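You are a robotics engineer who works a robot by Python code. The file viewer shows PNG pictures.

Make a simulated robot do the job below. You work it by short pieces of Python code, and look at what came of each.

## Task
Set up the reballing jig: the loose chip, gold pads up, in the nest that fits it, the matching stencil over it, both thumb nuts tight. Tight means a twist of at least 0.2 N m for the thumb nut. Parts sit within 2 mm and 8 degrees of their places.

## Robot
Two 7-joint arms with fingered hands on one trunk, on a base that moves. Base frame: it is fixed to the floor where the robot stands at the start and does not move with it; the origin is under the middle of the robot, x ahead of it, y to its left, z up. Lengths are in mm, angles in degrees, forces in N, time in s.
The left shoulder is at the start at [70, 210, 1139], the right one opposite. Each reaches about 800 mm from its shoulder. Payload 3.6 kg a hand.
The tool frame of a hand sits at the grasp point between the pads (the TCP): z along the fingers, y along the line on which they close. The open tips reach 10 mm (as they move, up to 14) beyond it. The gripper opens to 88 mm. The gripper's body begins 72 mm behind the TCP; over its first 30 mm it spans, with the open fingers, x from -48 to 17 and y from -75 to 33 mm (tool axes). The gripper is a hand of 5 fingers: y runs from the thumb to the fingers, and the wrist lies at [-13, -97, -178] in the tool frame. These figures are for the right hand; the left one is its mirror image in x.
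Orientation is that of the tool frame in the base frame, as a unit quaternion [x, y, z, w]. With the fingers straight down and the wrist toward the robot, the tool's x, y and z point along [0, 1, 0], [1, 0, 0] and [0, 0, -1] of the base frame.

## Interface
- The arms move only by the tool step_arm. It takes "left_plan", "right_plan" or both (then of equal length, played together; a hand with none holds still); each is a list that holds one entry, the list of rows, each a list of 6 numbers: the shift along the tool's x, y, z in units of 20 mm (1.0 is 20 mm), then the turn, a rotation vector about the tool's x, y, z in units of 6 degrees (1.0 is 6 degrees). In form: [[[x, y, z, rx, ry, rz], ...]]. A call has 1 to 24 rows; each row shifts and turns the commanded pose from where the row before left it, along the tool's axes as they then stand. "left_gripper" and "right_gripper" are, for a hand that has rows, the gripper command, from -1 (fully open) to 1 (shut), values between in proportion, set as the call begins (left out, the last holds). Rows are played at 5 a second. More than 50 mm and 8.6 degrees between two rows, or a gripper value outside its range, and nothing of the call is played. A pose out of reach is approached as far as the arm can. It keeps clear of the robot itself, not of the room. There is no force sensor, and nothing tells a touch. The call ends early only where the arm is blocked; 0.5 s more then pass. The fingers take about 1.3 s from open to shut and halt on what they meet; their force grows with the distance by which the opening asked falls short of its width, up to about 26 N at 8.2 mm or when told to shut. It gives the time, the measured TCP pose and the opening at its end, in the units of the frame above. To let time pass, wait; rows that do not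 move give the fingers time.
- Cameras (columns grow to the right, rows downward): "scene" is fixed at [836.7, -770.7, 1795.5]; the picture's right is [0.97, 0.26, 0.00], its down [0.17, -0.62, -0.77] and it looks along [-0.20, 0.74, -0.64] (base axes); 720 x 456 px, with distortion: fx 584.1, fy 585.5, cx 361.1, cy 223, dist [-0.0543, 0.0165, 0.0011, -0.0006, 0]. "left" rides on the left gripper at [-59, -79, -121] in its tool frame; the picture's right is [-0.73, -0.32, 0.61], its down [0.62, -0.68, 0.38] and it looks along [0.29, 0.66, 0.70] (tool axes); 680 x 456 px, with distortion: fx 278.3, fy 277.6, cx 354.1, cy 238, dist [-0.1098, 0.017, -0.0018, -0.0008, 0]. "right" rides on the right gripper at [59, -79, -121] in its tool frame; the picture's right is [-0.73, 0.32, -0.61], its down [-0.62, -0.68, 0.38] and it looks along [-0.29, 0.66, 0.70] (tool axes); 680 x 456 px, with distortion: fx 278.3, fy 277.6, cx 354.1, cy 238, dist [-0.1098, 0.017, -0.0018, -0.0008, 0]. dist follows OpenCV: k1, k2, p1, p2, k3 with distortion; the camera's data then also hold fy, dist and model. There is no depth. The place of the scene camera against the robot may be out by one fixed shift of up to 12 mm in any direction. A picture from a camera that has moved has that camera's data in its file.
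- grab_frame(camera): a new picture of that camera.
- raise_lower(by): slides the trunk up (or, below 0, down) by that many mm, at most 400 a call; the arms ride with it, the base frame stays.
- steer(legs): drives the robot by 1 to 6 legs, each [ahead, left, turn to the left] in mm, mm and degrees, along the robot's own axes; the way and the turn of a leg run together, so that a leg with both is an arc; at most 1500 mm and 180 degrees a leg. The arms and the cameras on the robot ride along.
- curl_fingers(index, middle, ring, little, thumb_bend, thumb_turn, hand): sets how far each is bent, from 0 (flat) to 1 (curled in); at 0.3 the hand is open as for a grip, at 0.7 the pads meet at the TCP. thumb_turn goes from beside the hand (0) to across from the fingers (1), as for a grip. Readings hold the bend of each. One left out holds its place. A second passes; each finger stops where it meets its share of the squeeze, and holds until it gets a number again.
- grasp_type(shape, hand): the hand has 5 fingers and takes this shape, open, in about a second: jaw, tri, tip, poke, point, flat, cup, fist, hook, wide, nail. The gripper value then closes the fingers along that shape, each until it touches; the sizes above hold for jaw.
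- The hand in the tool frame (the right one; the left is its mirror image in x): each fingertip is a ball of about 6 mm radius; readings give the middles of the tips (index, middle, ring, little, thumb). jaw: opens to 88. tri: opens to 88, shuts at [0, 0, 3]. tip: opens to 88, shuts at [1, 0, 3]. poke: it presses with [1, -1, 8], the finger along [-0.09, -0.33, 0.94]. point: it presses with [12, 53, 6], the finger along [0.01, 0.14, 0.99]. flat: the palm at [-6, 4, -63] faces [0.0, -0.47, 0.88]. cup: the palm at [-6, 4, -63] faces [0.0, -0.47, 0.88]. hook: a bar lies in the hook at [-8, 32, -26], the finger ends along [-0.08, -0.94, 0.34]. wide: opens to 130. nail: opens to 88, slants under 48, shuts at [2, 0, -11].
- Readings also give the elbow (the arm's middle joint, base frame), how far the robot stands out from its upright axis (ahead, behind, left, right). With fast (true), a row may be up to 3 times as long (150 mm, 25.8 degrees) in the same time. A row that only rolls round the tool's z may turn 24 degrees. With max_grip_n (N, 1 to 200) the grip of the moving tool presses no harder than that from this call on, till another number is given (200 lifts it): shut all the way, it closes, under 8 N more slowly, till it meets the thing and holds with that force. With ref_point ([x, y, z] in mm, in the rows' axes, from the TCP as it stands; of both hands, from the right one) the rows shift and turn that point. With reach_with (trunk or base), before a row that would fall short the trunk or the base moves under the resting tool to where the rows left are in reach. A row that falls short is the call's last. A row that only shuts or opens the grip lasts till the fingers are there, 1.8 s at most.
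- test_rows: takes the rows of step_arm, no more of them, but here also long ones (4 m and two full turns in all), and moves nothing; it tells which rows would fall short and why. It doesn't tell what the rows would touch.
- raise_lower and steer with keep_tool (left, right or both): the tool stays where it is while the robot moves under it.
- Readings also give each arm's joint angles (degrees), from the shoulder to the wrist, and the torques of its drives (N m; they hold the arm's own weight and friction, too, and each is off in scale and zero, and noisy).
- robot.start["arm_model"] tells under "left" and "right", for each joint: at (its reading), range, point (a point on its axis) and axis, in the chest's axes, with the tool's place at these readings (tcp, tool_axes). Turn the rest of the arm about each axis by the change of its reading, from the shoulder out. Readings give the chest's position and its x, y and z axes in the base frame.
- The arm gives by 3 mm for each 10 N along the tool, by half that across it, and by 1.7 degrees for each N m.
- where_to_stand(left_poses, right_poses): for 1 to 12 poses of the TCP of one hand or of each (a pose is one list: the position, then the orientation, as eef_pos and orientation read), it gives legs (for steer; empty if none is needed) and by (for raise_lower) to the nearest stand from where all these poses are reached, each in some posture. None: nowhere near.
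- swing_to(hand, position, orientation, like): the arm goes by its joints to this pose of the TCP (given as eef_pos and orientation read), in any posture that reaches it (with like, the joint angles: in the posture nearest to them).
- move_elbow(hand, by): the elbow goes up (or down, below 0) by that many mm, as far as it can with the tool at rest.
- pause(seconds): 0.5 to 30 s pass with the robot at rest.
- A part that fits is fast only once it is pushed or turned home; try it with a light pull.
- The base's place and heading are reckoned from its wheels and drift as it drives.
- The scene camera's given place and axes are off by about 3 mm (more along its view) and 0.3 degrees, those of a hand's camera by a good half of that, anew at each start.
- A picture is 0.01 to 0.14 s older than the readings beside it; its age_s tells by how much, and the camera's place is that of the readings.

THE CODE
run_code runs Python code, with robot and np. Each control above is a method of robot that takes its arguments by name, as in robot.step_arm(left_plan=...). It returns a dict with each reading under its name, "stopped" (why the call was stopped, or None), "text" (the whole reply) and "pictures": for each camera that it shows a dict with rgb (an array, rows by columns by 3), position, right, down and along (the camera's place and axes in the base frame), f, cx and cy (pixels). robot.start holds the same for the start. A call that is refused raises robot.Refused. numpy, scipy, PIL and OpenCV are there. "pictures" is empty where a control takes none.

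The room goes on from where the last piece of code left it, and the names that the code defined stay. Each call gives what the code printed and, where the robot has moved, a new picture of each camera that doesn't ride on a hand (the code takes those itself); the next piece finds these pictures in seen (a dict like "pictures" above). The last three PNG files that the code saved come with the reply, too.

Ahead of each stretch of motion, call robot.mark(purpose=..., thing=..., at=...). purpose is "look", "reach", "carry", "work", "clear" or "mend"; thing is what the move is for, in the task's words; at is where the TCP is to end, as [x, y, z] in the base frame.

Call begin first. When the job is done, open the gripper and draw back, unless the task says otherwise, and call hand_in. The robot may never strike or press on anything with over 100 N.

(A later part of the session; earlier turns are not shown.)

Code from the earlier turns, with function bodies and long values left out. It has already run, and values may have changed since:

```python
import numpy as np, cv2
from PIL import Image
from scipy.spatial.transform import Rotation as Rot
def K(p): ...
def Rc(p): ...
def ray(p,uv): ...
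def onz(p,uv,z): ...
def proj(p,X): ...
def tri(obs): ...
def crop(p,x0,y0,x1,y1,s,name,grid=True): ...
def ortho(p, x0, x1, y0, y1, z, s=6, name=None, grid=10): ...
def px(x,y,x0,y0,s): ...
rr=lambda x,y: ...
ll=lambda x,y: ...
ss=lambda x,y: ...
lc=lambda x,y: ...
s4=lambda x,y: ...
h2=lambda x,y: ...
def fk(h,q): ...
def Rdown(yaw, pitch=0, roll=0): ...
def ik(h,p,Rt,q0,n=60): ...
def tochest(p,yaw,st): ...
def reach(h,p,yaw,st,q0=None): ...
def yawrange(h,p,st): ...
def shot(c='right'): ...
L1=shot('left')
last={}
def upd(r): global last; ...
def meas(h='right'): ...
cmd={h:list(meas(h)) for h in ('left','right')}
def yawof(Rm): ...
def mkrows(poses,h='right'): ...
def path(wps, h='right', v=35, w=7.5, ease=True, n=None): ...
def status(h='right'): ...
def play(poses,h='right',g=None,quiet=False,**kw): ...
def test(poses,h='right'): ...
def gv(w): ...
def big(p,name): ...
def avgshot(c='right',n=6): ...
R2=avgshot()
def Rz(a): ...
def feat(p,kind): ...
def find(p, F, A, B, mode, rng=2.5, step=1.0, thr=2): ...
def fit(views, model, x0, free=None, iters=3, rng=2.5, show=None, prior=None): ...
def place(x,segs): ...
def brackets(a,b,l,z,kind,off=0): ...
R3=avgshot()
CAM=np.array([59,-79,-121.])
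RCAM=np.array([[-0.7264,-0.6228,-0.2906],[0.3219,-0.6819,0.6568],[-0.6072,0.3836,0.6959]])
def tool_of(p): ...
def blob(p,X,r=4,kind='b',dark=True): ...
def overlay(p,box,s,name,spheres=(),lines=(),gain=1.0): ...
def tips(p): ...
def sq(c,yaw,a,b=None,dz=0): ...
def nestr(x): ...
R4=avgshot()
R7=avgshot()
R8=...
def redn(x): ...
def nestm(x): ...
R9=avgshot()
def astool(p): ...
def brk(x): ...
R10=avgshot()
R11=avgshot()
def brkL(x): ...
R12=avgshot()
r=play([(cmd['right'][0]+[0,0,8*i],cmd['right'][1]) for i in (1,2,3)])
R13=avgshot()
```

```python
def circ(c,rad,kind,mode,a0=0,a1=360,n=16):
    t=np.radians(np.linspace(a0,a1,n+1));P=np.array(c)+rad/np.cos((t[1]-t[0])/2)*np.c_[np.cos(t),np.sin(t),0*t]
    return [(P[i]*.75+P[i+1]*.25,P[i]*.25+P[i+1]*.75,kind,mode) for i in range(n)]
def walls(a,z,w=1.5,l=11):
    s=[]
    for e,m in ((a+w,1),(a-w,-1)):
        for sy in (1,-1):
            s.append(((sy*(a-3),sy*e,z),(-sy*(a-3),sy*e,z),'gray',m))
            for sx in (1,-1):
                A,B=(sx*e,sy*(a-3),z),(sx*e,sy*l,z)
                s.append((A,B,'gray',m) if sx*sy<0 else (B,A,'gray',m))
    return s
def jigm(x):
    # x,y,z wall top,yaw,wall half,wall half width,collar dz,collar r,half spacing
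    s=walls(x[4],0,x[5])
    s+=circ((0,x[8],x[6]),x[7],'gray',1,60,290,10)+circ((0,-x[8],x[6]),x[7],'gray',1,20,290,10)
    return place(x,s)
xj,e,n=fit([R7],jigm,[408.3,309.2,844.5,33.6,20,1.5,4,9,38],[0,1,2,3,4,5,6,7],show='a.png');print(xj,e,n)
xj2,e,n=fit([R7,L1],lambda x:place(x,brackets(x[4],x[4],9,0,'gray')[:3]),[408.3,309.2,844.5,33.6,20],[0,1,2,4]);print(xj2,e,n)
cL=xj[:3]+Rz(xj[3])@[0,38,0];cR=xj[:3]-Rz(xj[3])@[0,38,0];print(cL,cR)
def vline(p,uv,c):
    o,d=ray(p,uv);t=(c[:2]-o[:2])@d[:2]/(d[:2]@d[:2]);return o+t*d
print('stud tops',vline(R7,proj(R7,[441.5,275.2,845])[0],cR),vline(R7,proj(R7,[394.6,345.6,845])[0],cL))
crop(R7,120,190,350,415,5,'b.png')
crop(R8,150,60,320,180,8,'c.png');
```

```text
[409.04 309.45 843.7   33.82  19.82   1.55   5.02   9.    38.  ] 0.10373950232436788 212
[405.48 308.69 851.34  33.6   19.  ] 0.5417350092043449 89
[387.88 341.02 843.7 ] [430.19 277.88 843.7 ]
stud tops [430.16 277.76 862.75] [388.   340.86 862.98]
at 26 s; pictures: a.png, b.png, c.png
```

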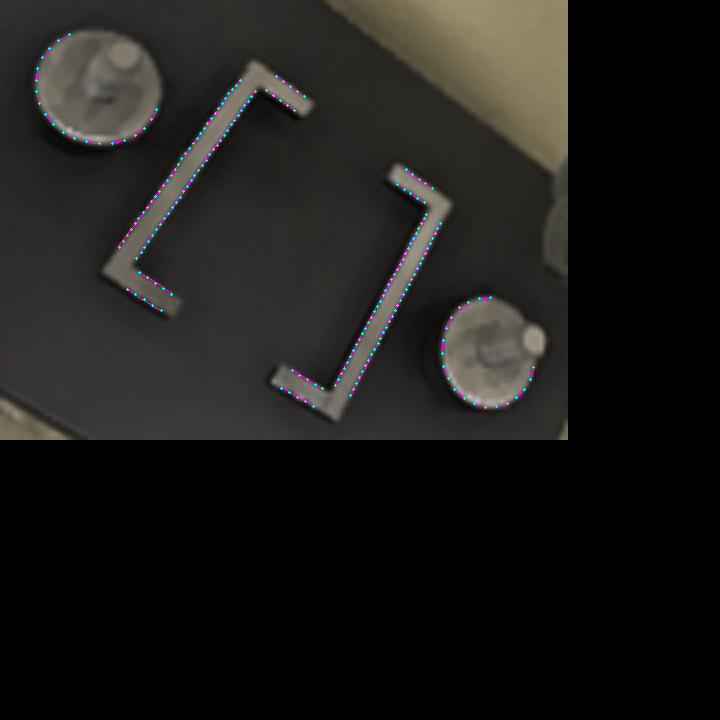

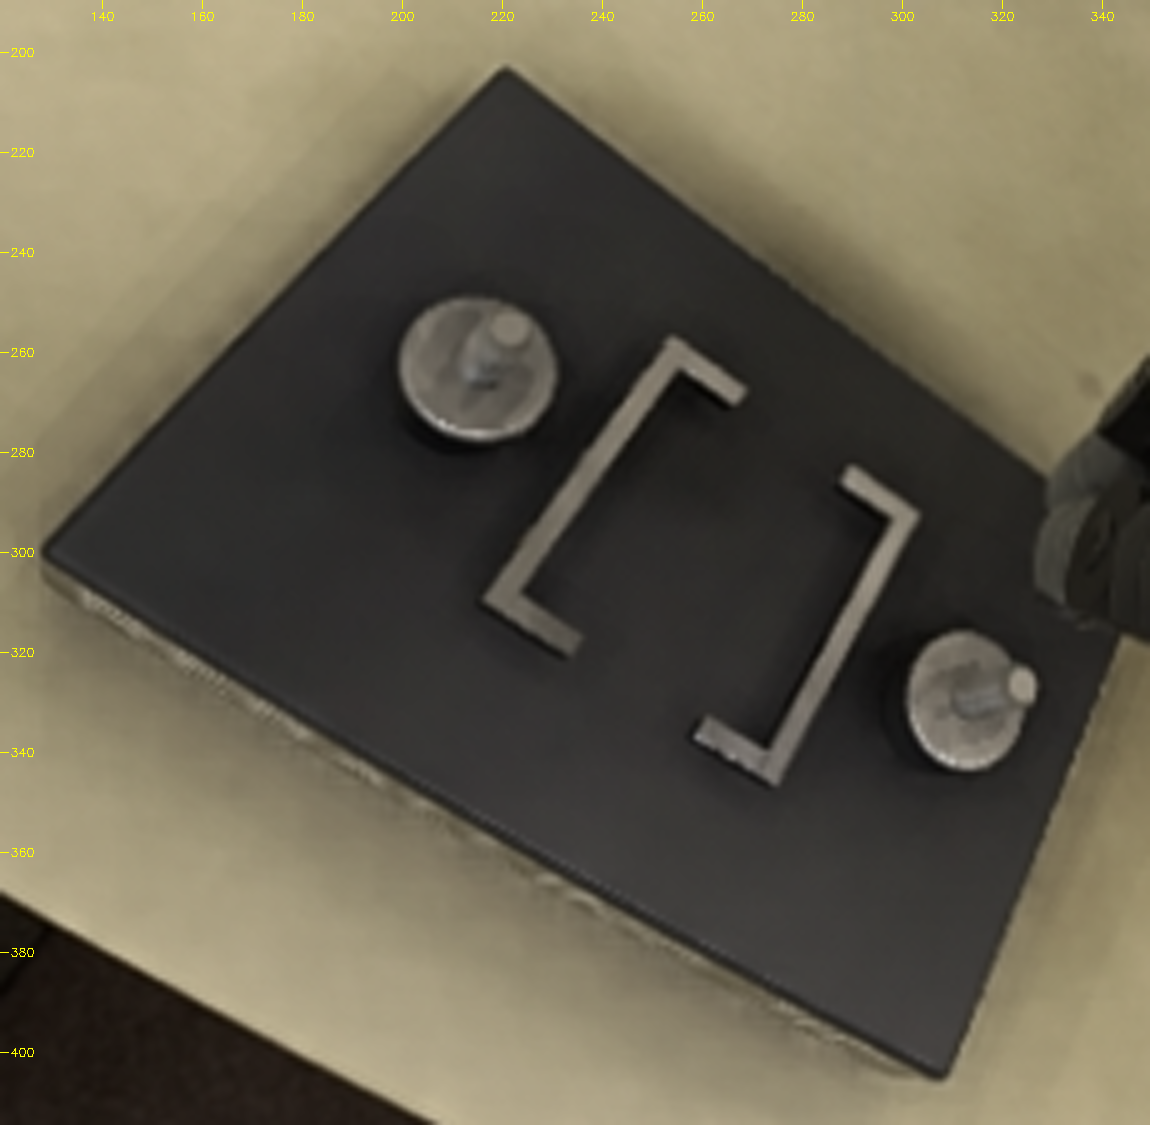

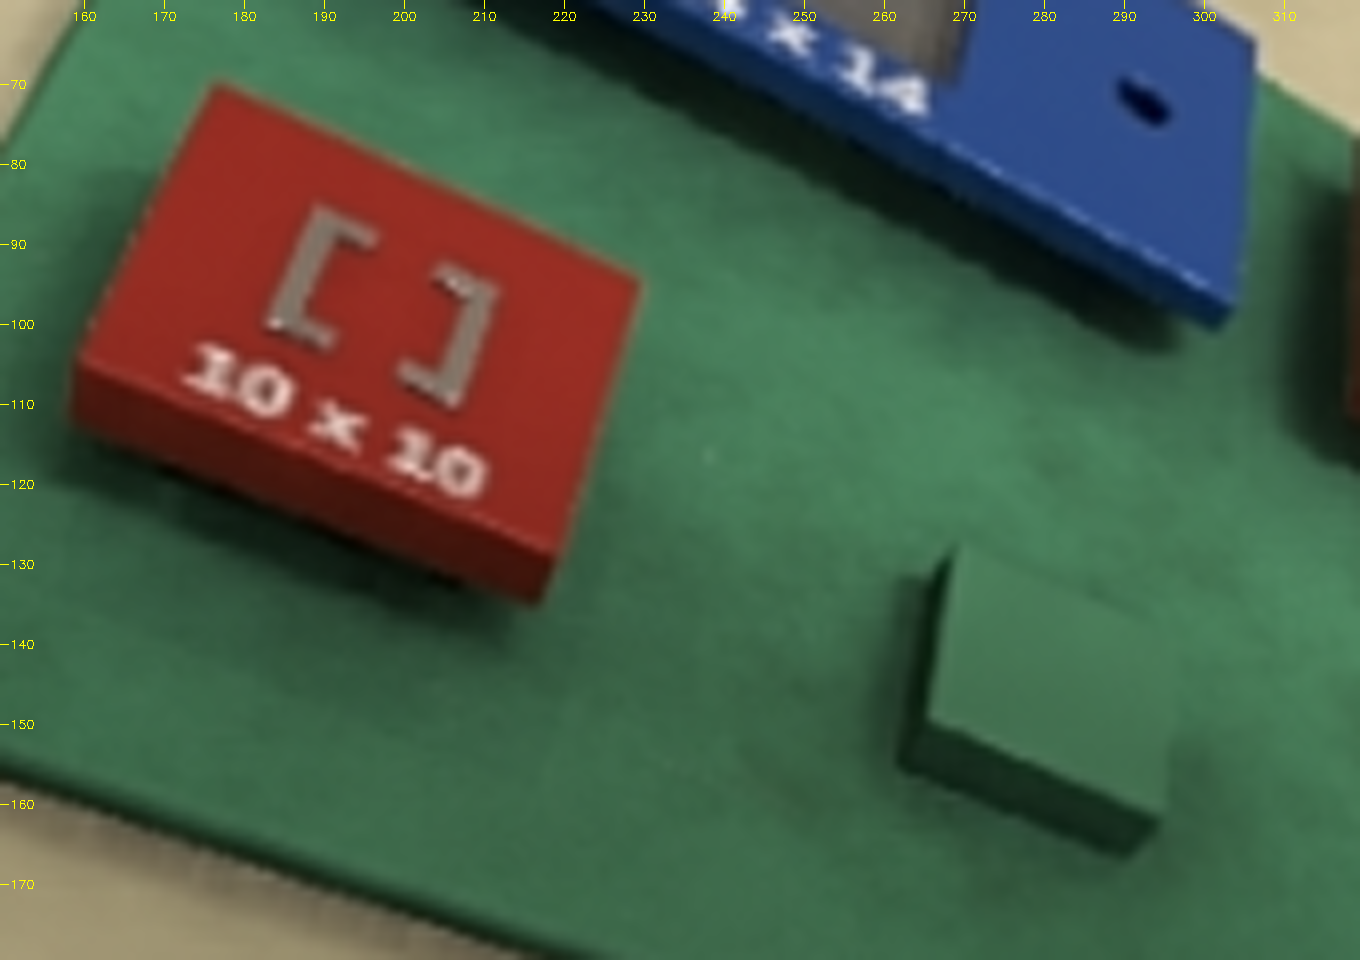

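```python
print('nest thickness',vline(R8,px(538,604,150,60,8),onz(R8,px(553,553,150,60,8),841.4)),'stencil',vline(R8,px(1215,329,150,60,8),onz(R8,px(1236,303,150,60,8),839.5)))
robot.mark(purpose='carry',thing='nest',at=[409,309,836])
tg=np.array([409.0,309.45,0])-Rz(33.8)@[-2.6,1.7,0]-[1.6,-0.4,0]
print(tg)
pp=path([((560,192,858),Rdown(4)),((470,268,872),Rdown(27)),((tg[0]+8,tg[1]-5,870),Rdown(34)),((tg[0],tg[1],862),Rdown(34)),((tg[0],tg[1],846),Rdown(34))],v=20)
t_=robot.test_rows(right_plan=[mkrows(pp)])['text'];print(t_,len(pp))
if t_.startswith('every row'):
    r=play(pp);print(r['right_joint angles'])
    R14=avgshot();print(tool_of(R14)[0])
    overlay(R14,(230,190,420,395),5,'a.png',[],[],1.7);
```

```text
nest thickness [668.11 266.99 835.41] stencil [762.56 242.22 835.2 ]
[410.51 309.88   0.  ]
every row is in reach
right fingertips at the last pose, as now bent (base frame): [[428.0, 322.0, 858.0], [414.0, 302.0, 896.0], [419.0, 289.0, 901.0], [424.0, 280.0, 906.0], [391.0, 298.0, 858.0]] 16
t 30.1 stop None pos [411.2 310.2 847.3] cmd [410.5 309.9 846. ] yaw 33.9 roterr [ 0.26 -0.01 -0.05] w 30.6 tips [0.9, 20.8, -10.4] [1.3, -23.6, -10.2]
[89.5, -9.0, -121.7, 91.5, 56.2, -80.6, 131.7]
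[410.97 310.54 848.21]
at 30 s; pictures: scene, a.png
```

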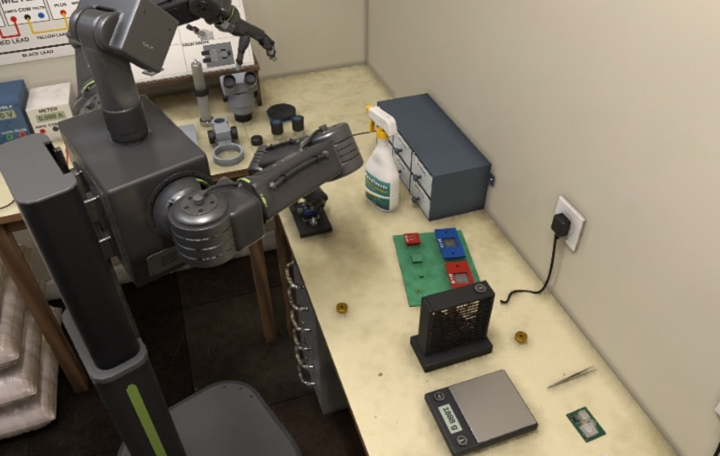

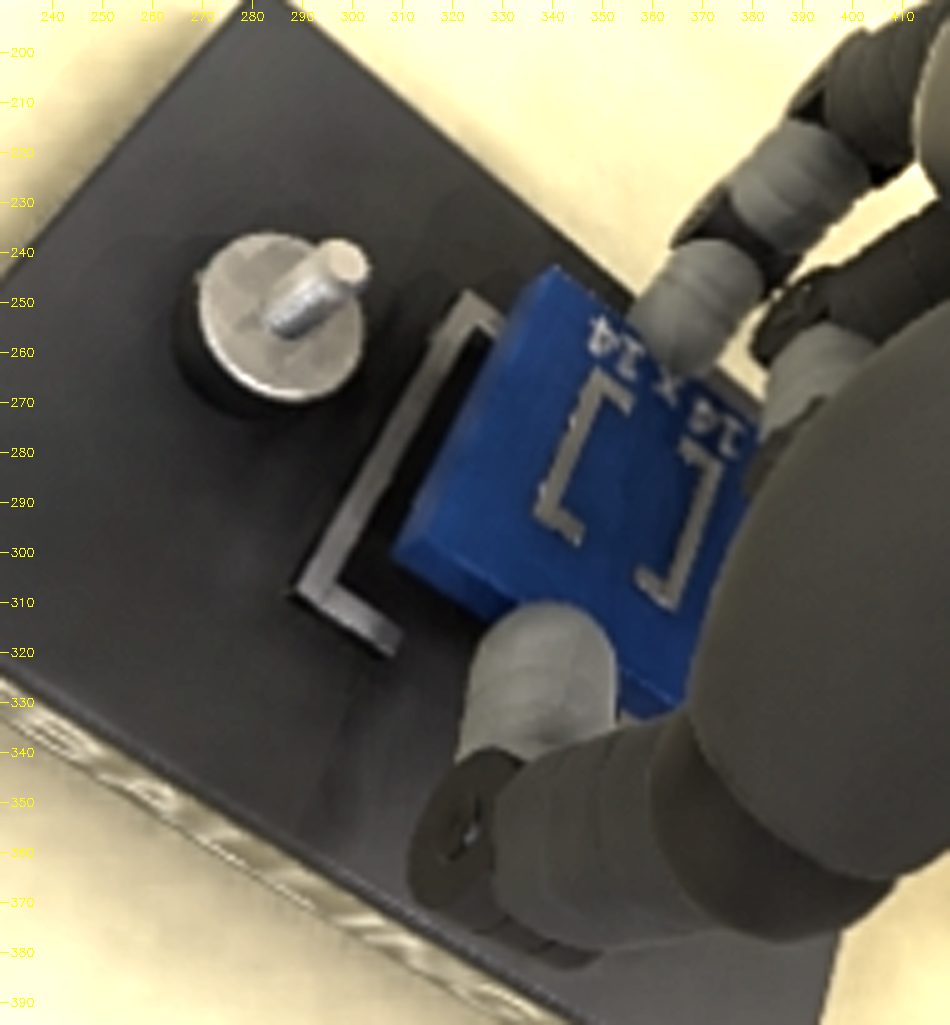

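```python
def place6(x,segs):
    Rm=Rz(x[3])@Rot.from_euler('xy',x[4:6],degrees=True).as_matrix();c=np.array(x[:3]);return [(c+Rm@np.array(a,float),c+Rm@np.array(b,float),k,m) for a,b,k,m in segs]
def plate(a,b,z):
    return [((a,-15,z),(a,b-3,z),'gray',-1),((a-3,b,z),(-a+3,b,z),'gray',-1),((-a,b-3,z),(-a,-b+3,z),'gray',-1),((-a+3,-b,z),(0,-b,z),'gray',-1)]
xp,e,n=fit([R7],lambda x:place(x,plate(x[4],x[5],x[6])),[*xj[:4],40,60,-3],[4,5,6],show='c.png');print(xp,e)
def jigL(x):
    s=[w for w in walls(19.82,0,1.55) if w[0][1]>0 and not (w[0][0]>17 and w[1][0]>17)]
    s+=circ((0,38,5.02),9,'gray',1,60,260,10)
    s+=[((xp[4],25,xp[6]),(xp[4],50,xp[6]),'gray',-1),((xp[4]-10,xp[5],xp[6]),(-20,xp[5],xp[6]),'gray',-1)]
    return place6(x,s)
def nestT(x):
    b=brackets(8.3,8.3,3.8,1.0,'r')
    return place6(x,b+[((16,18,0),(-16,18,0),'b',1),((-18,16,0),(-18,8,0),'b',1),((18,9,0),(18,16,0),'blue',1),((16,18,-6),(-16,18,-6),'blue',1),((-18,16,-6),(-18,7,-6),'blue',1)])
T14=astool(R14)
j,e,n=fit([T14],jigL,[-2.2,.5,-4.2,0,0,0],[0,1,2,3],show='a.png',rng=3.5,iters=4);print('jig',j,e,n)
print('jig6',*fit([T14],jigL,j))
m,e,n=fit([T14],nestT,[-2.6,1.7,12.4,0,0,0],[0,1,2,3],show='b.png',iters=4);print('nest',m,e,n)
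print('nest6',*fit([T14],nestT,m))
print('brk',*fit([T14],brk,m[:4]),*fit([T14],brk,[*m[:2],12.4,0],[0,1,3]))
```

```text
[409.04 309.45 843.7   33.82  40.48  61.52  -2.39] 0.4128552121305666
jig [-3.11  0.69 -5.17  0.16  0.    0.  ] 0.3081614760184019 171
jig6 [-3.39  0.75 -4.78 -0.05 -0.06  1.01] 0.1271700438804632 171
nest [-2.9   1.52 12.68  1.37  0.    0.  ] 0.48727516429831375 100
nest6 [-3.07  1.66 13.07  0.56 -2.56  1.42] 0.3774641511760358 94
brk [-4.54  2.65 14.89  1.22] 0.28388576639604723 30 [-2.73  1.33 12.4   1.43] 0.4267443962863861 30
at 30 s; pictures: c.png, a.png, b.png
```

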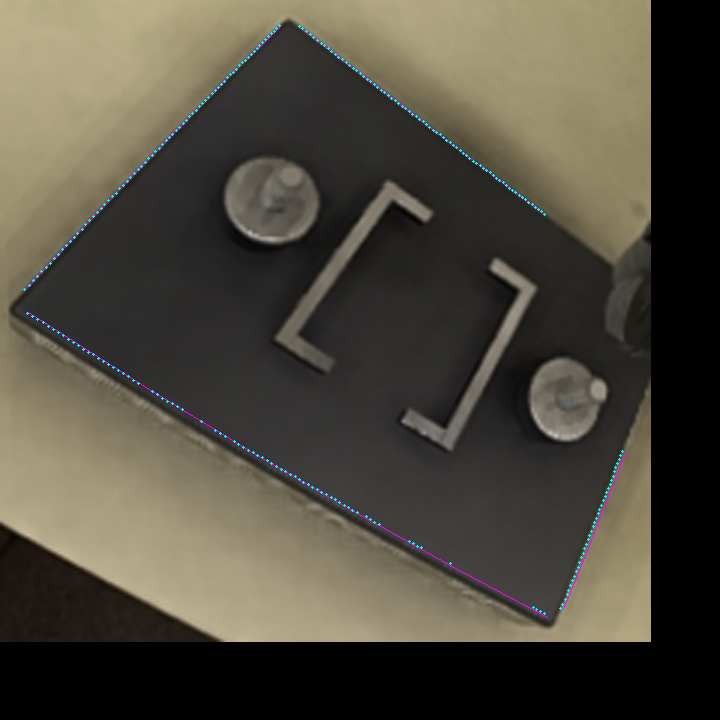

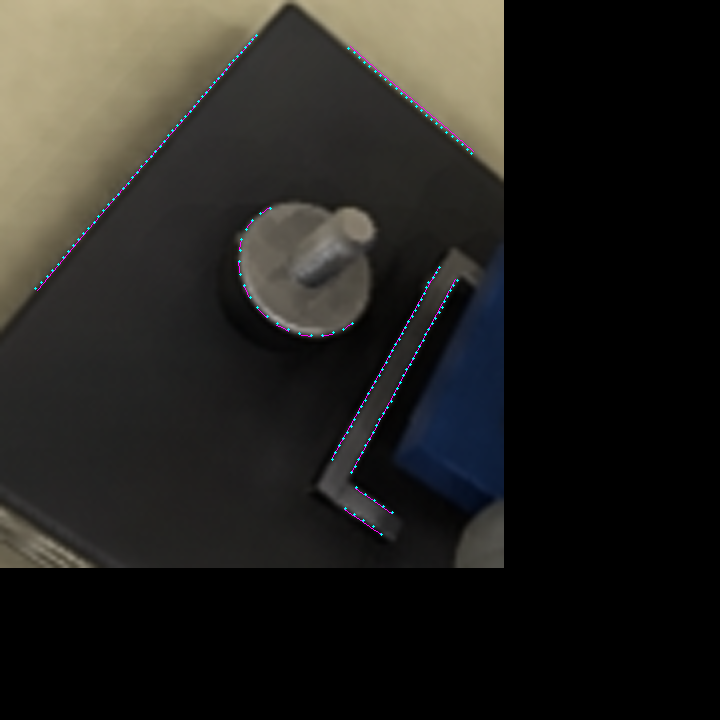

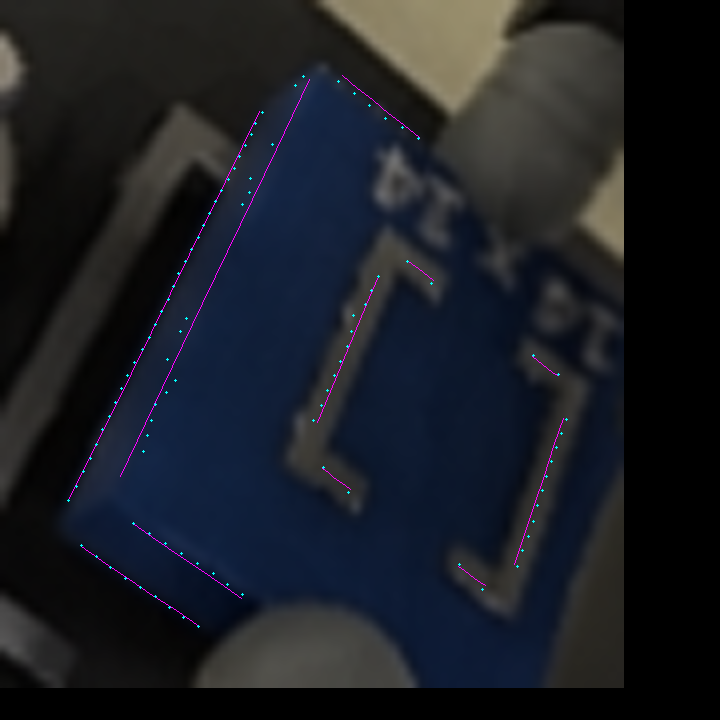

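```python
def rel(dx,dy,dz,dyaw=0,h='right'):
    # dx along tool y (heading), dy to its left, dz up
    p,Rm=cmd[h];y=yawof(Rm);return (p+Rz(y)@np.array([dx,dy,dz],float),Rz(dyaw)@Rm)
r=play(path([rel(-0.1,-0.6,-10.0,-0.5)],v=5))
R15=avgshot();T15=astool(R15)
def jigL(x):
    s=[w for w in walls(19.82,0,1.55) if w[0][1]>0 and not (w[0][0]>17 and w[1][0]>17)]
    s+=circ((0,38,5.02),9,'gray',1,60,260,10)
    s+=[((40.2,25,-2.39),(40.2,50,-2.39),'gray',-1),((xp[4]-10,xp[5],xp[6]),(-20,xp[5],xp[6]),'gray',-1)]
    return place6(x,s)
j,e,n=fit([T15],jigL,[-3.2,1.3,5.2,0.4,0,0.5],[0,1,2,3],show='a.png');print('jig',j,e,n)
print('jig6',*fit([T15],jigL,j))
m,e,n=fit([T15],nestT,[-3.07,1.66,13.07,0.56,-2.56,1.42],show='b.png');print('nest6',m,e,n)
overlay(R15,(285,230,395,345),9,'c.png',[],[],2.2);
```

```text
t 31.5 stop None pos [411.1 309.1 837.8] cmd [410.8 309.3 836. ] yaw 33.5 roterr [ 0.15 -0.21  0.04] w 30.6 tips [0.9, 20.8, -10.4] [1.3, -23.6, -10.2]
jig [-3.05  1.46  5.2   0.36  0.    0.5 ] 0.1634841140336973 171
jig6 [-3.04  1.45  4.96  0.37  0.45  0.62] 0.14968907597429654 170
nest6 [-2.94  1.48 12.82  1.1  -1.11  1.38] 0.30239930063433423 117
at 32 s; pictures: scene, a.png, b.png, c.png
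```

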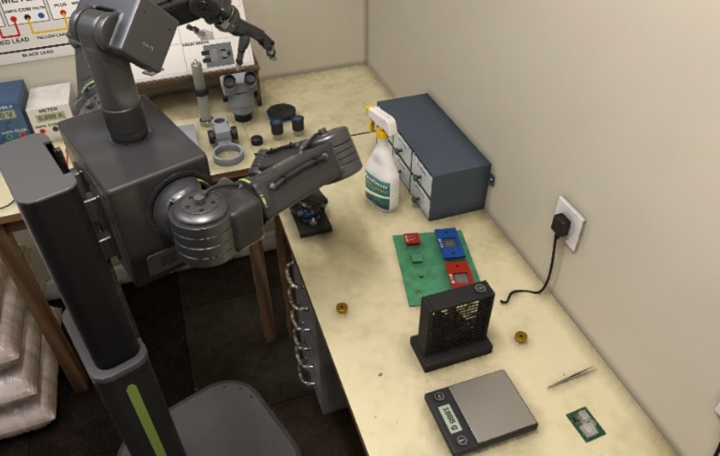

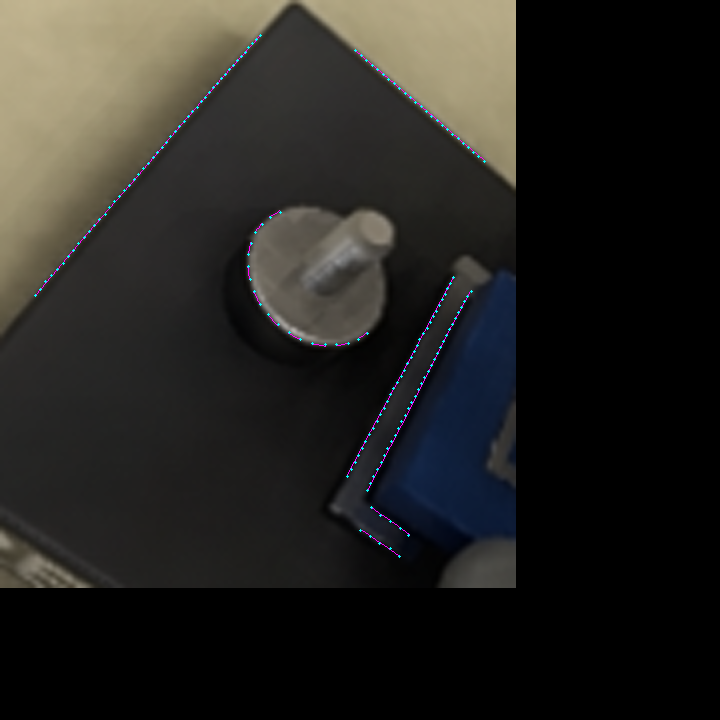

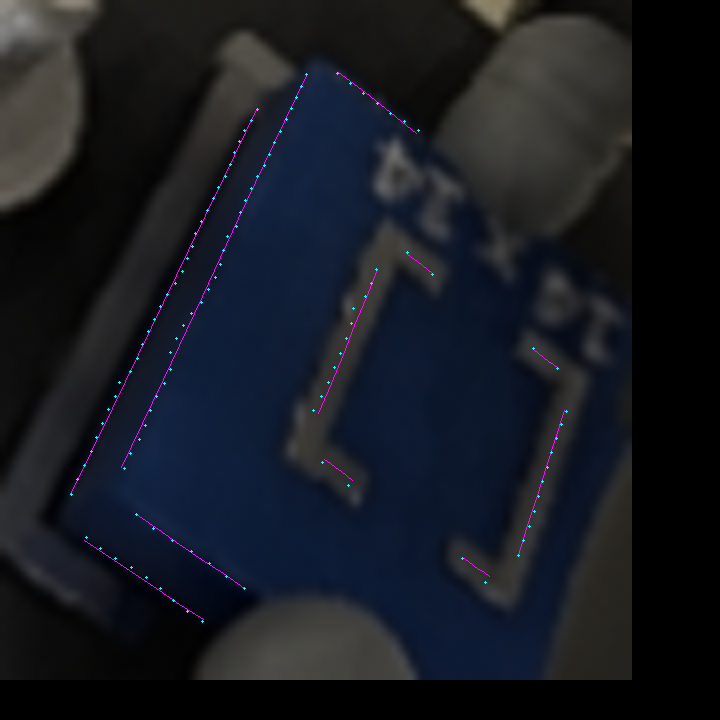

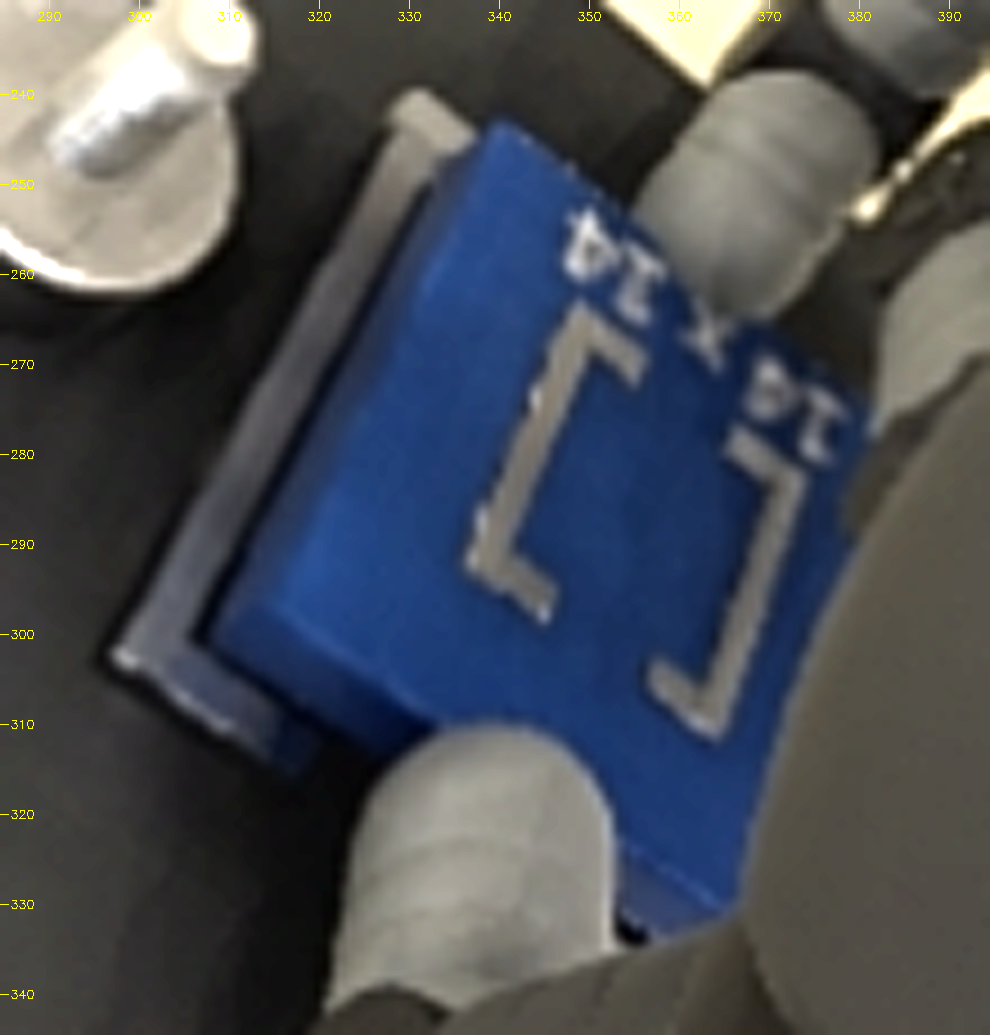

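```python
r=play(path([rel(0,0,-1,-0.4),rel(0,0,-5.2,-0.4)],v=2,ease=False))
R16=avgshot();T16=astool(R16)
j,e,n=fit([T16],jigL,[-3.05,1.46,10,0.7,0,0.5],[0,1,2,3],show='a.png');print('jig',j,e,n)
def nestT2(x):
    b=brackets(8.3,8.3,3.8,1.0,'r')
    return place6(x,b+[((16,18,0),(-16,18,0),'b',1),((-18,16,0),(-18,8,0),'b',1),((18,9,0),(18,16,0),'blue',1)])
m,e,n=fit([T16],nestT2,[-2.94,1.48,12.82,1.1,-1.11,1.38]);print('nest6',m,e,n)
overlay(R16,(285,230,395,345),9,'c.png',[],[],2.2);
```

```text
t 32.5 stop None pos [412.6 308.6 833.2] cmd [410.8 309.3 830.8] yaw 33.0 roterr [-0.05 -0.1  -0.07] w 30.6 tips [0.0, 20.8, -11.0] [1.3, -23.6, -10.2]
jig [-3.2   1.55  9.1   0.86  0.    0.5 ] 0.16265328154842892 171
nest6 [-2.65  1.14 12.49  0.94 -0.72  1.02] 0.34382933057611625 76
at 32 s; pictures: scene, a.png, c.png
```

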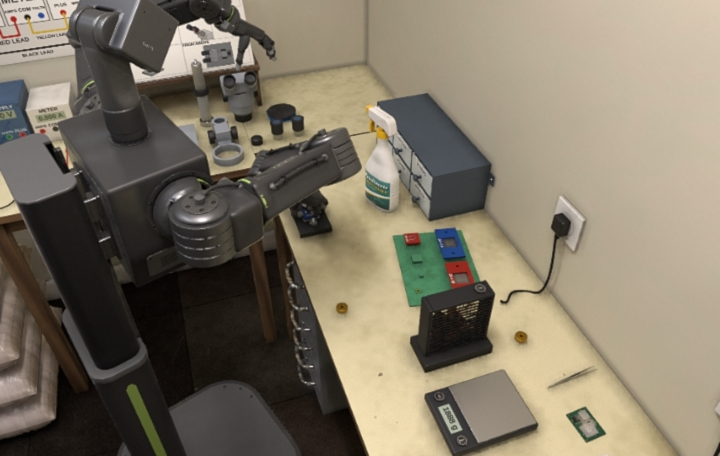

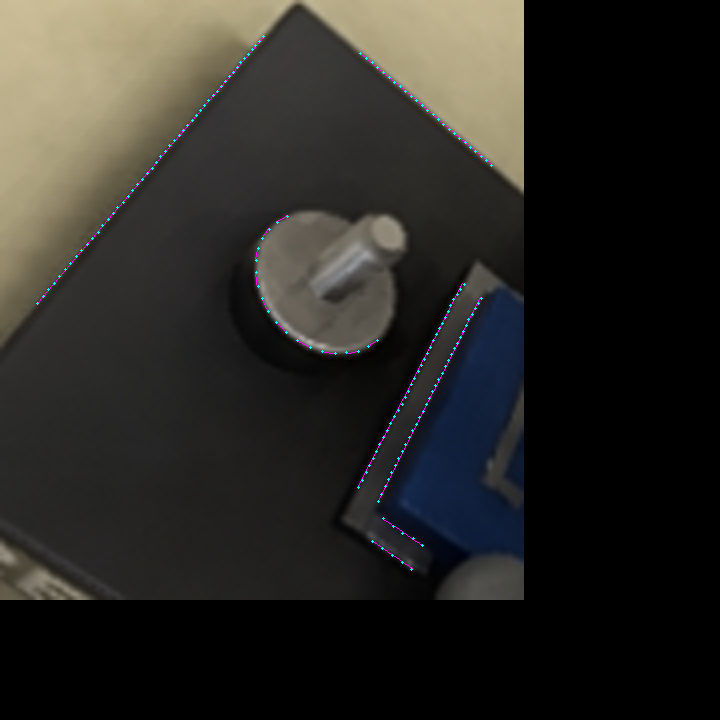

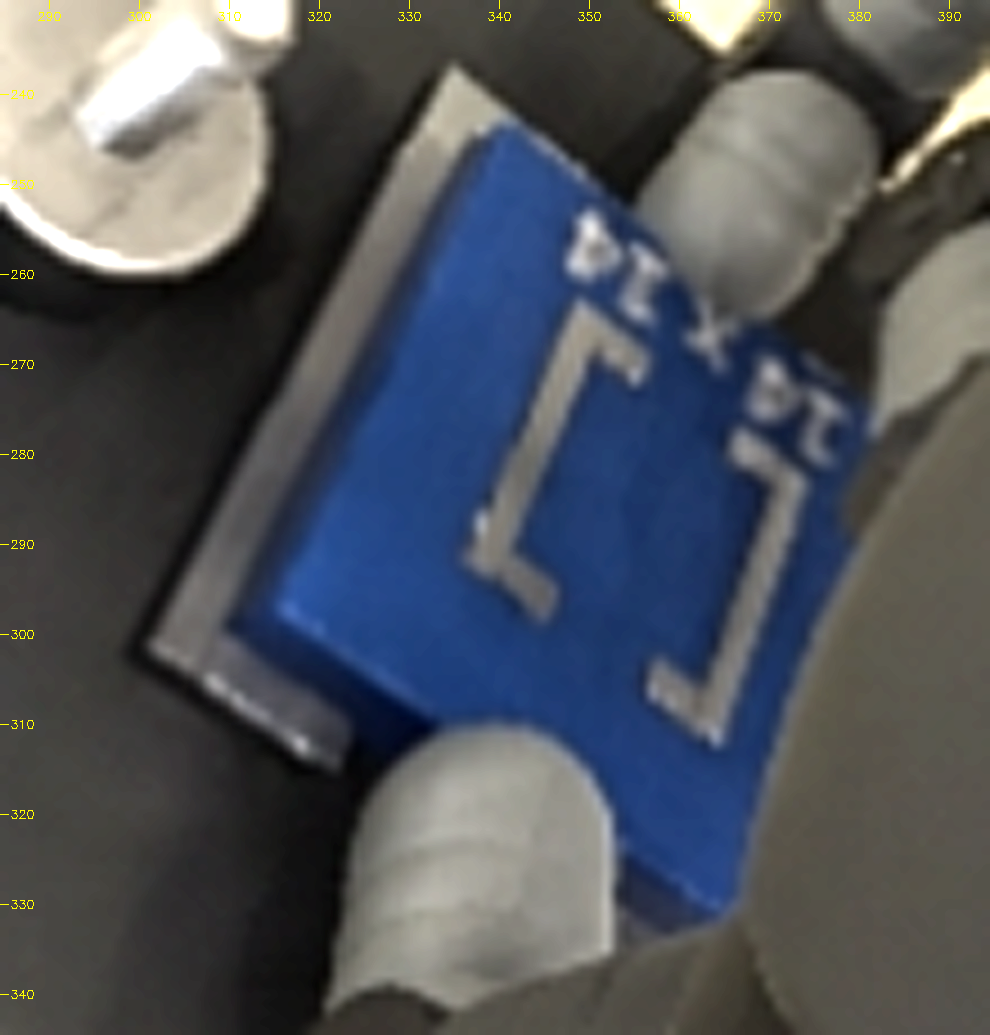

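```python
robot.mark(purpose='clear',thing='nest',at=[411,309,872])
r=play([rel(0,0,1.0)],g=gv(45))
r=play([tuple(cmd['right'])],g=gv(45),quiet=True) if last['right_gripper_width']<41 else r
status()
r=play(path([rel(0,0,40)],v=16))
R17=avgshot();T17=astool(R17)
j,e,n=fit([R17],jigm,xj,[0,1,2,3],show='a.png');print('jig',j,e,n)
print('nest',*fit([R17],nestT2,[*j[:2],j[2]+3,j[3],0,0]))
overlay(R17,(220,220,380,380),6,'c.png',[],[],1.6)
def chipm(x):
    a=x[4];return place(x,[((a,-a+1.5,0),(a,a-1.5,0),'gold',1),((a-1.5,a,0),(-a+1.5,a,0),'gold',1),((-a,a-1.5,0),(-a,-a+1.5,0),'gold',1),((-a+1.5,-a,0),(a-1.5,-a,0),'gold',1)])
ims=[ortho(p,712,742,117,147,826.5,14,None,10) for p in (R2,R3,R4)]
Image.fromarray(np.clip(np.hstack(ims)*1.6,0,255).astype('u1')).save('b.png')
```

```text
t 34.2 stop None pos [412.4 308.5 833.7] cmd [410.8 309.3 831.8] yaw 33.0 roterr [ 0.    0.   -0.07] w 46.7 tips [0.3, 28.6, -10.0] [-1.2, -30.6, -10.5]
t 34.2 stop None pos [412.4 308.5 833.7] cmd [410.8 309.3 831.8] yaw 33.0 roterr [ 0.    0.   -0.07] w 46.7 tips [0.3, 28.6, -10.0] [-1.2, -30.6, -10.5]
t 35.5 stop None pos [412.1 309.3 873.4] cmd [410.8 309.3 871.8] yaw 33.0 roterr [-0.05 -0.1  -0.07] w 44.3 tips [0.3, 28.6, -10.0] [0.7, -28.7, -10.9]
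jig [409.63 309.97 843.02  33.87  19.82   1.55   5.02   9.    38.  ] 0.2731072639016162 143
nest [411.07 309.81 844.83  33.97  -1.1   -0.62] 0.22574784014876464 75
at 36 s; pictures: scene, a.png, c.png, b.png
```

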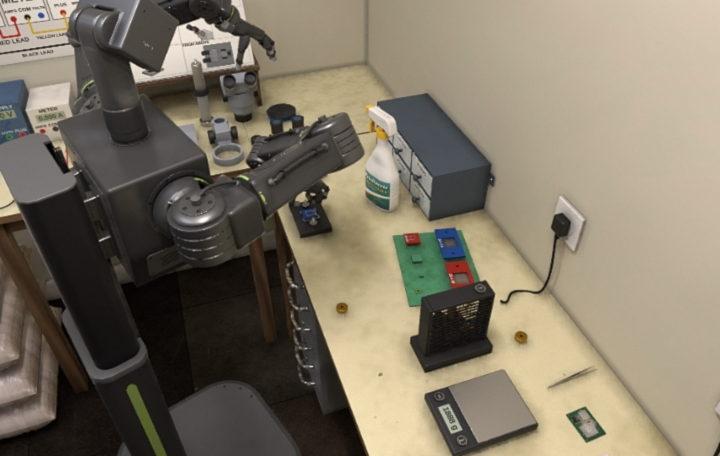

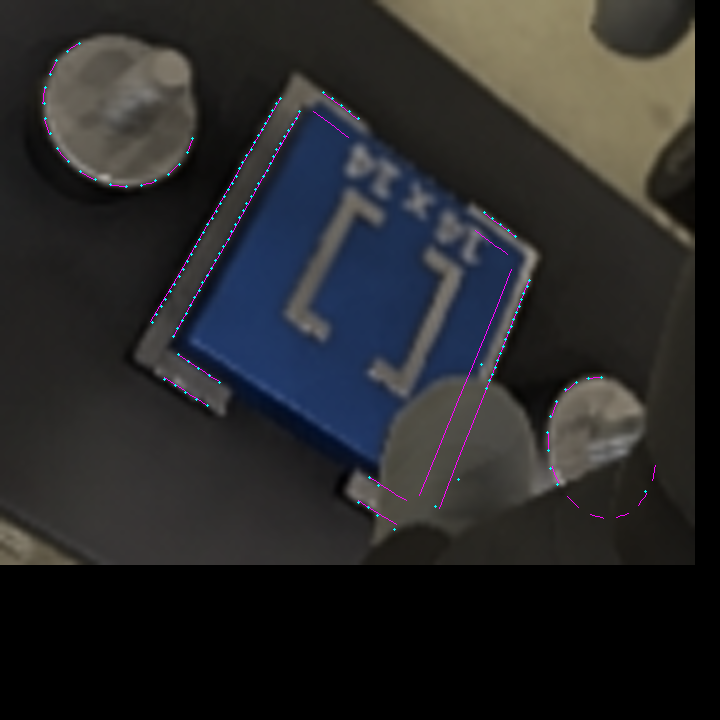

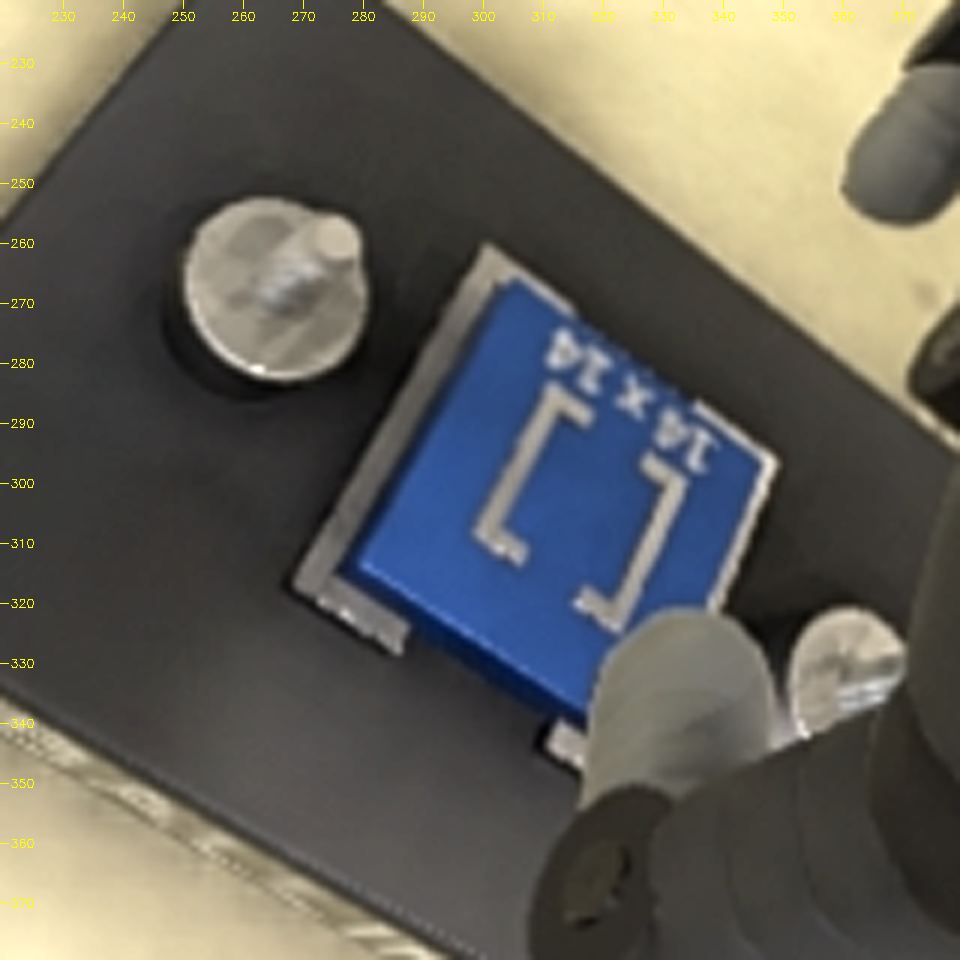

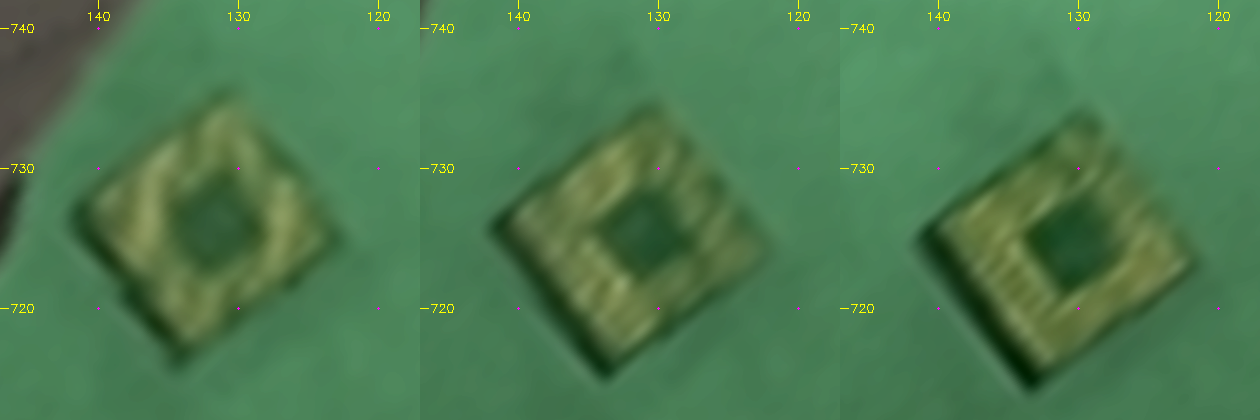

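```python
robot.mark(purpose='reach',thing='chip',at=[725,131,818])
pp=path([((470,275,880),Rdown(34.5)),((690,150,868),Rdown(38.5)),((724.2,131,840),Rdown(38.7))],v=36)
r=play(pp,g=gv(24));print(r['right_joint angles'],r['right_fingertips'])
R18=avgshot();T18=astool(R18);print(tool_of(R18)[0])
c,e,n=fit([R18],chipm,[725.2,130.8,826.5,38.5,6.3],[0,1,3,4],show='a.png',rng=4,iters=4);print(c,e,n)
overlay(R18,(290,235,400,355),8,'c.png',tips(R18),[sq(c,c[3],7)],1.8);
```

```text
t 38.6 stop None pos [723.2 129.2 839.8] cmd [724.2 131.  840. ] yaw 38.6 roterr [ 0.05  0.1  -0.14] w 24.0 tips [2.3, 18.4, -10.6] [0.4, -19.1, -12.1]
[87.3, 57.3, -122.9, 113.6, 28.5, -57.3, 100.0] [[2.3, 18.4, -10.6], [-6.6, -3.8, -39.3], [-21.2, -6.3, -46.0], [-29.8, -8.0, -51.9], [0.4, -19.1, -12.1]]
[724.36 131.89 840.94]
[725.85 132.82 826.5   36.3    6.56] 0.20334191910953447 34
at 39 s; pictures: scene, a.png, c.png
```

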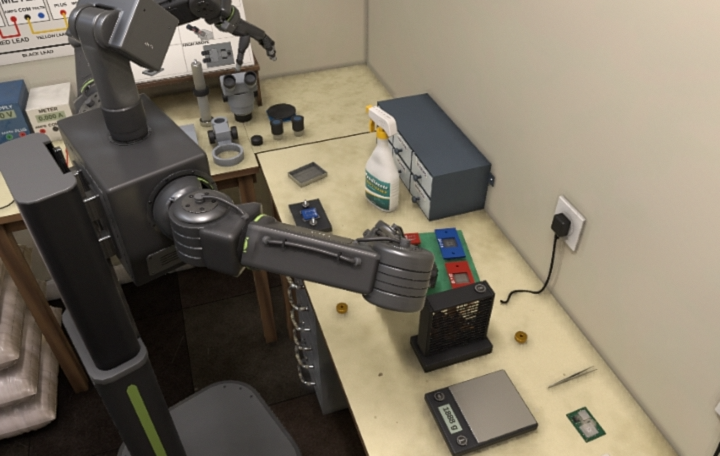

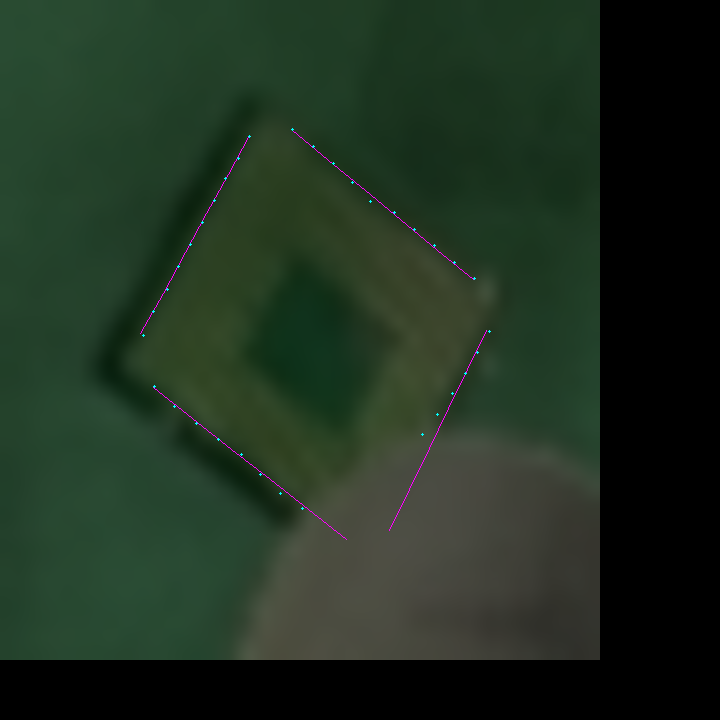

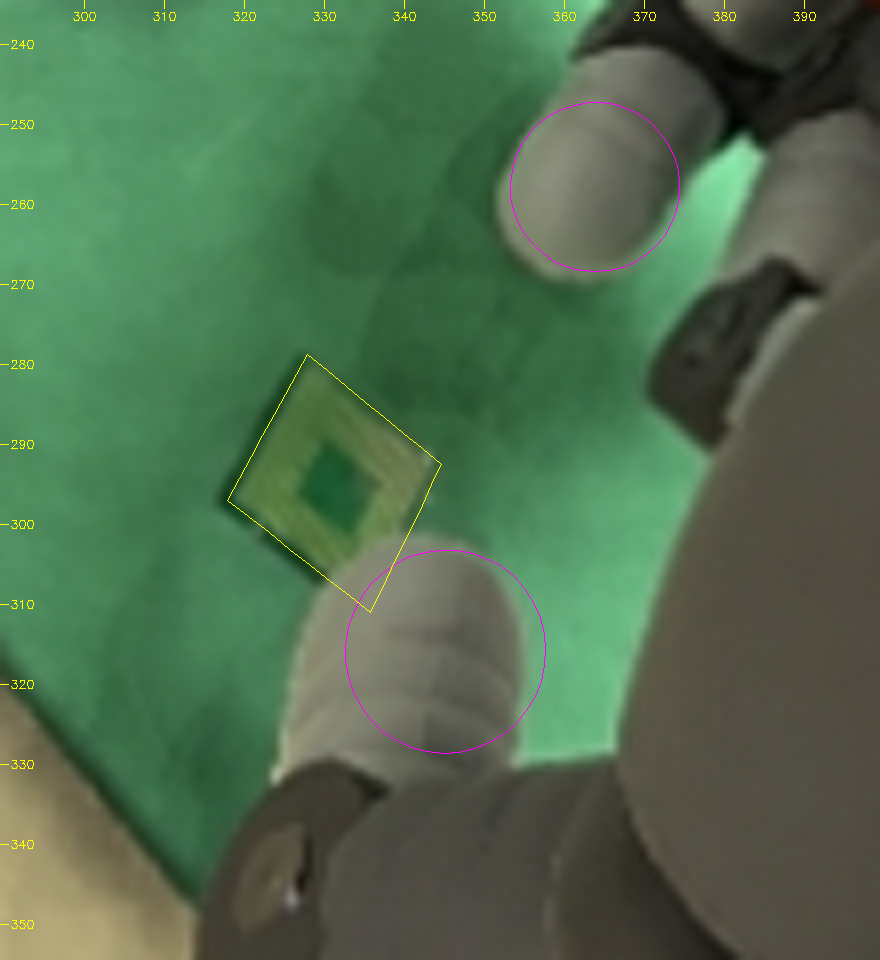

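```python
print('elbow',last['right_elbow'])
def chip2(x):
    a=x[4];b=x[5]
    return place(x,[((a,-a+1.5,0),(a,a-1.5,0),'gold',1),((a-1.5,a,0),(-a+1.5,a,0),'gold',1),((-a,a-1.5,0),(-a,-1,0),'gold',1),((1,-a,0),(a-1.5,-a,0),'gold',1),
      ((b,-b+1,0),(b,b-1,0),'gold',-1),((b-1,b,0),(-b+1,b,0),'gold',-1),((-b,b-1,0),(-b,-b+1,0),'gold',-1),((-b+1,-b,0),(b-1,-b,0),'gold',-1)])
for p in (R3,R4,R18): print(*fit([p],chip2,[725.5,131.5,826.5,37.5,6.5,2.8],[0,1,3,4,5],rng=3,iters=4))
print(*fit([R3,R4,R8,R18],chip2,[725.5,131.5,826.5,37.5,6.5,2.8],rng=3,iters=4))
```

```text
elbow [728.5, -176.0, 1175.5]
[725.32 131.41 826.5   35.73   6.65   2.76] 0.3210466902856419 42
[724.53 130.68 826.5   33.75   6.61   2.74] 0.2934246182323445 42
[725.83 132.72 826.5   36.58   6.59   2.83] 0.32280433006761544 42
[724.44 132.46 827.94  35.81   6.61   2.68] 0.5200716856074207 135
at 39 s; pictures: none, as the robot has not moved
```

```python
z0=cmd['right'][0][2];tq0=np.array(last['right_joint torques'])
r=play(path([rel(3.7,-2.3,-12,-2.2),rel(3.7,-2.3,818-z0,-2.2)],v=9))
R19=avgshot();T19=astool(R19);print(tool_of(R19)[0],last['right_joint torques'])
c19,e,n=fit([T19],chip2,[-2,2.1,7.5,0,6.6,2.8],[0,1,3],rng=3.5,iters=4);print(c19,e,n)
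r=play([rel(0,0,-2.5)])
R20=avgshot();T20=astool(R20);print(tool_of(R20)[0],last['right_joint torques'])
c20,e,n=fit([T20],chip2,c19+[.8,-.6,0,0,0,0],[0,1,3],rng=3.5,iters=4);print(c20,e,n)
Image.fromarray(np.hstack([overlay(p,(315,235,395,335),8,None,tips(p),[],1.8) for p in (R19,R20)])).save('a.png')
```

```text
t 39.9 stop None pos [730.1 129.9 822.3] cmd [728.5 131.5 818. ] yaw 36.3 roterr [-0.15 -0.05 -0.25] w 24.0 tips [2.3, 18.4, -10.6] [0.4, -19.1, -12.1]
[729.58 131.78 821.29] [9.56, -0.42, 5.85, 0.82, -0.46, -0.02, 0.07]
[145.28   6.95   7.5  -16.75   6.6    2.8 ] 0.06385220337458676 12
t 40.5 stop None pos [729.9 130.1 820.4] cmd [728.5 131.5 815.5] yaw 36.4 roterr [ 0.2  -0.1  -0.14] w 25.1 tips [2.4, 17.9, -10.7] [0.4, -19.1, -12.1]
[728.73 131.95 819.59] [6.61, 0.22, 3.71, 1.91, -0.01, 0.32, 0.0]
Traceback (most recent call last):
  File "code35", line 8, in <module>
    c20,e,n=fit([T20],chip2,c19+[.8,-.6,0,0,0,0],[0,1,3],rng=3.5,iters=4);print(c20,e,n)
            ~~~^^^^^^^^^^^^^^^^^^^^^^^^^^^^^^^^^^^^^^^^^^^^^^^^^^^^^^^^^^
  File "code12", line 41, in fit
    o=least_squares(res,x[free],loss='soft_l1',f_scale=.25);x[free]=o.x
  File "code12", line 40, in res
    return np.concatenate(rr_)
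           ~~~~~~~~~~~~~~^^^^^
ValueError: need at least one array to concatenate
at 41 s; pictures: scene
```

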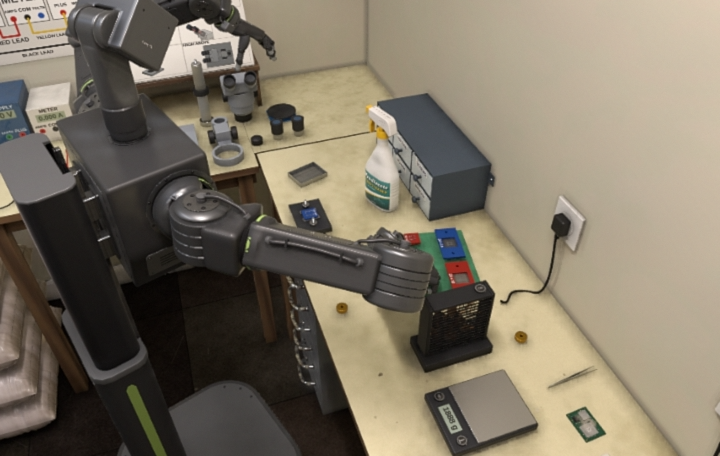

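```python
Image.fromarray(np.hstack([overlay(p,(315,235,395,335),8,None,tips(p),[],1.8) for p in (R19,R20)])).save('a.png')
big(R20,'r.png');print(last['right_elbow'],last['right_joint angles'])
```

```text
[727.0, -169.5, 1166.5] [83.8, 55.4, -122.1, 109.9, 26.9, -56.9, 102.9]
at 41 s; pictures: a.png, r.png
```

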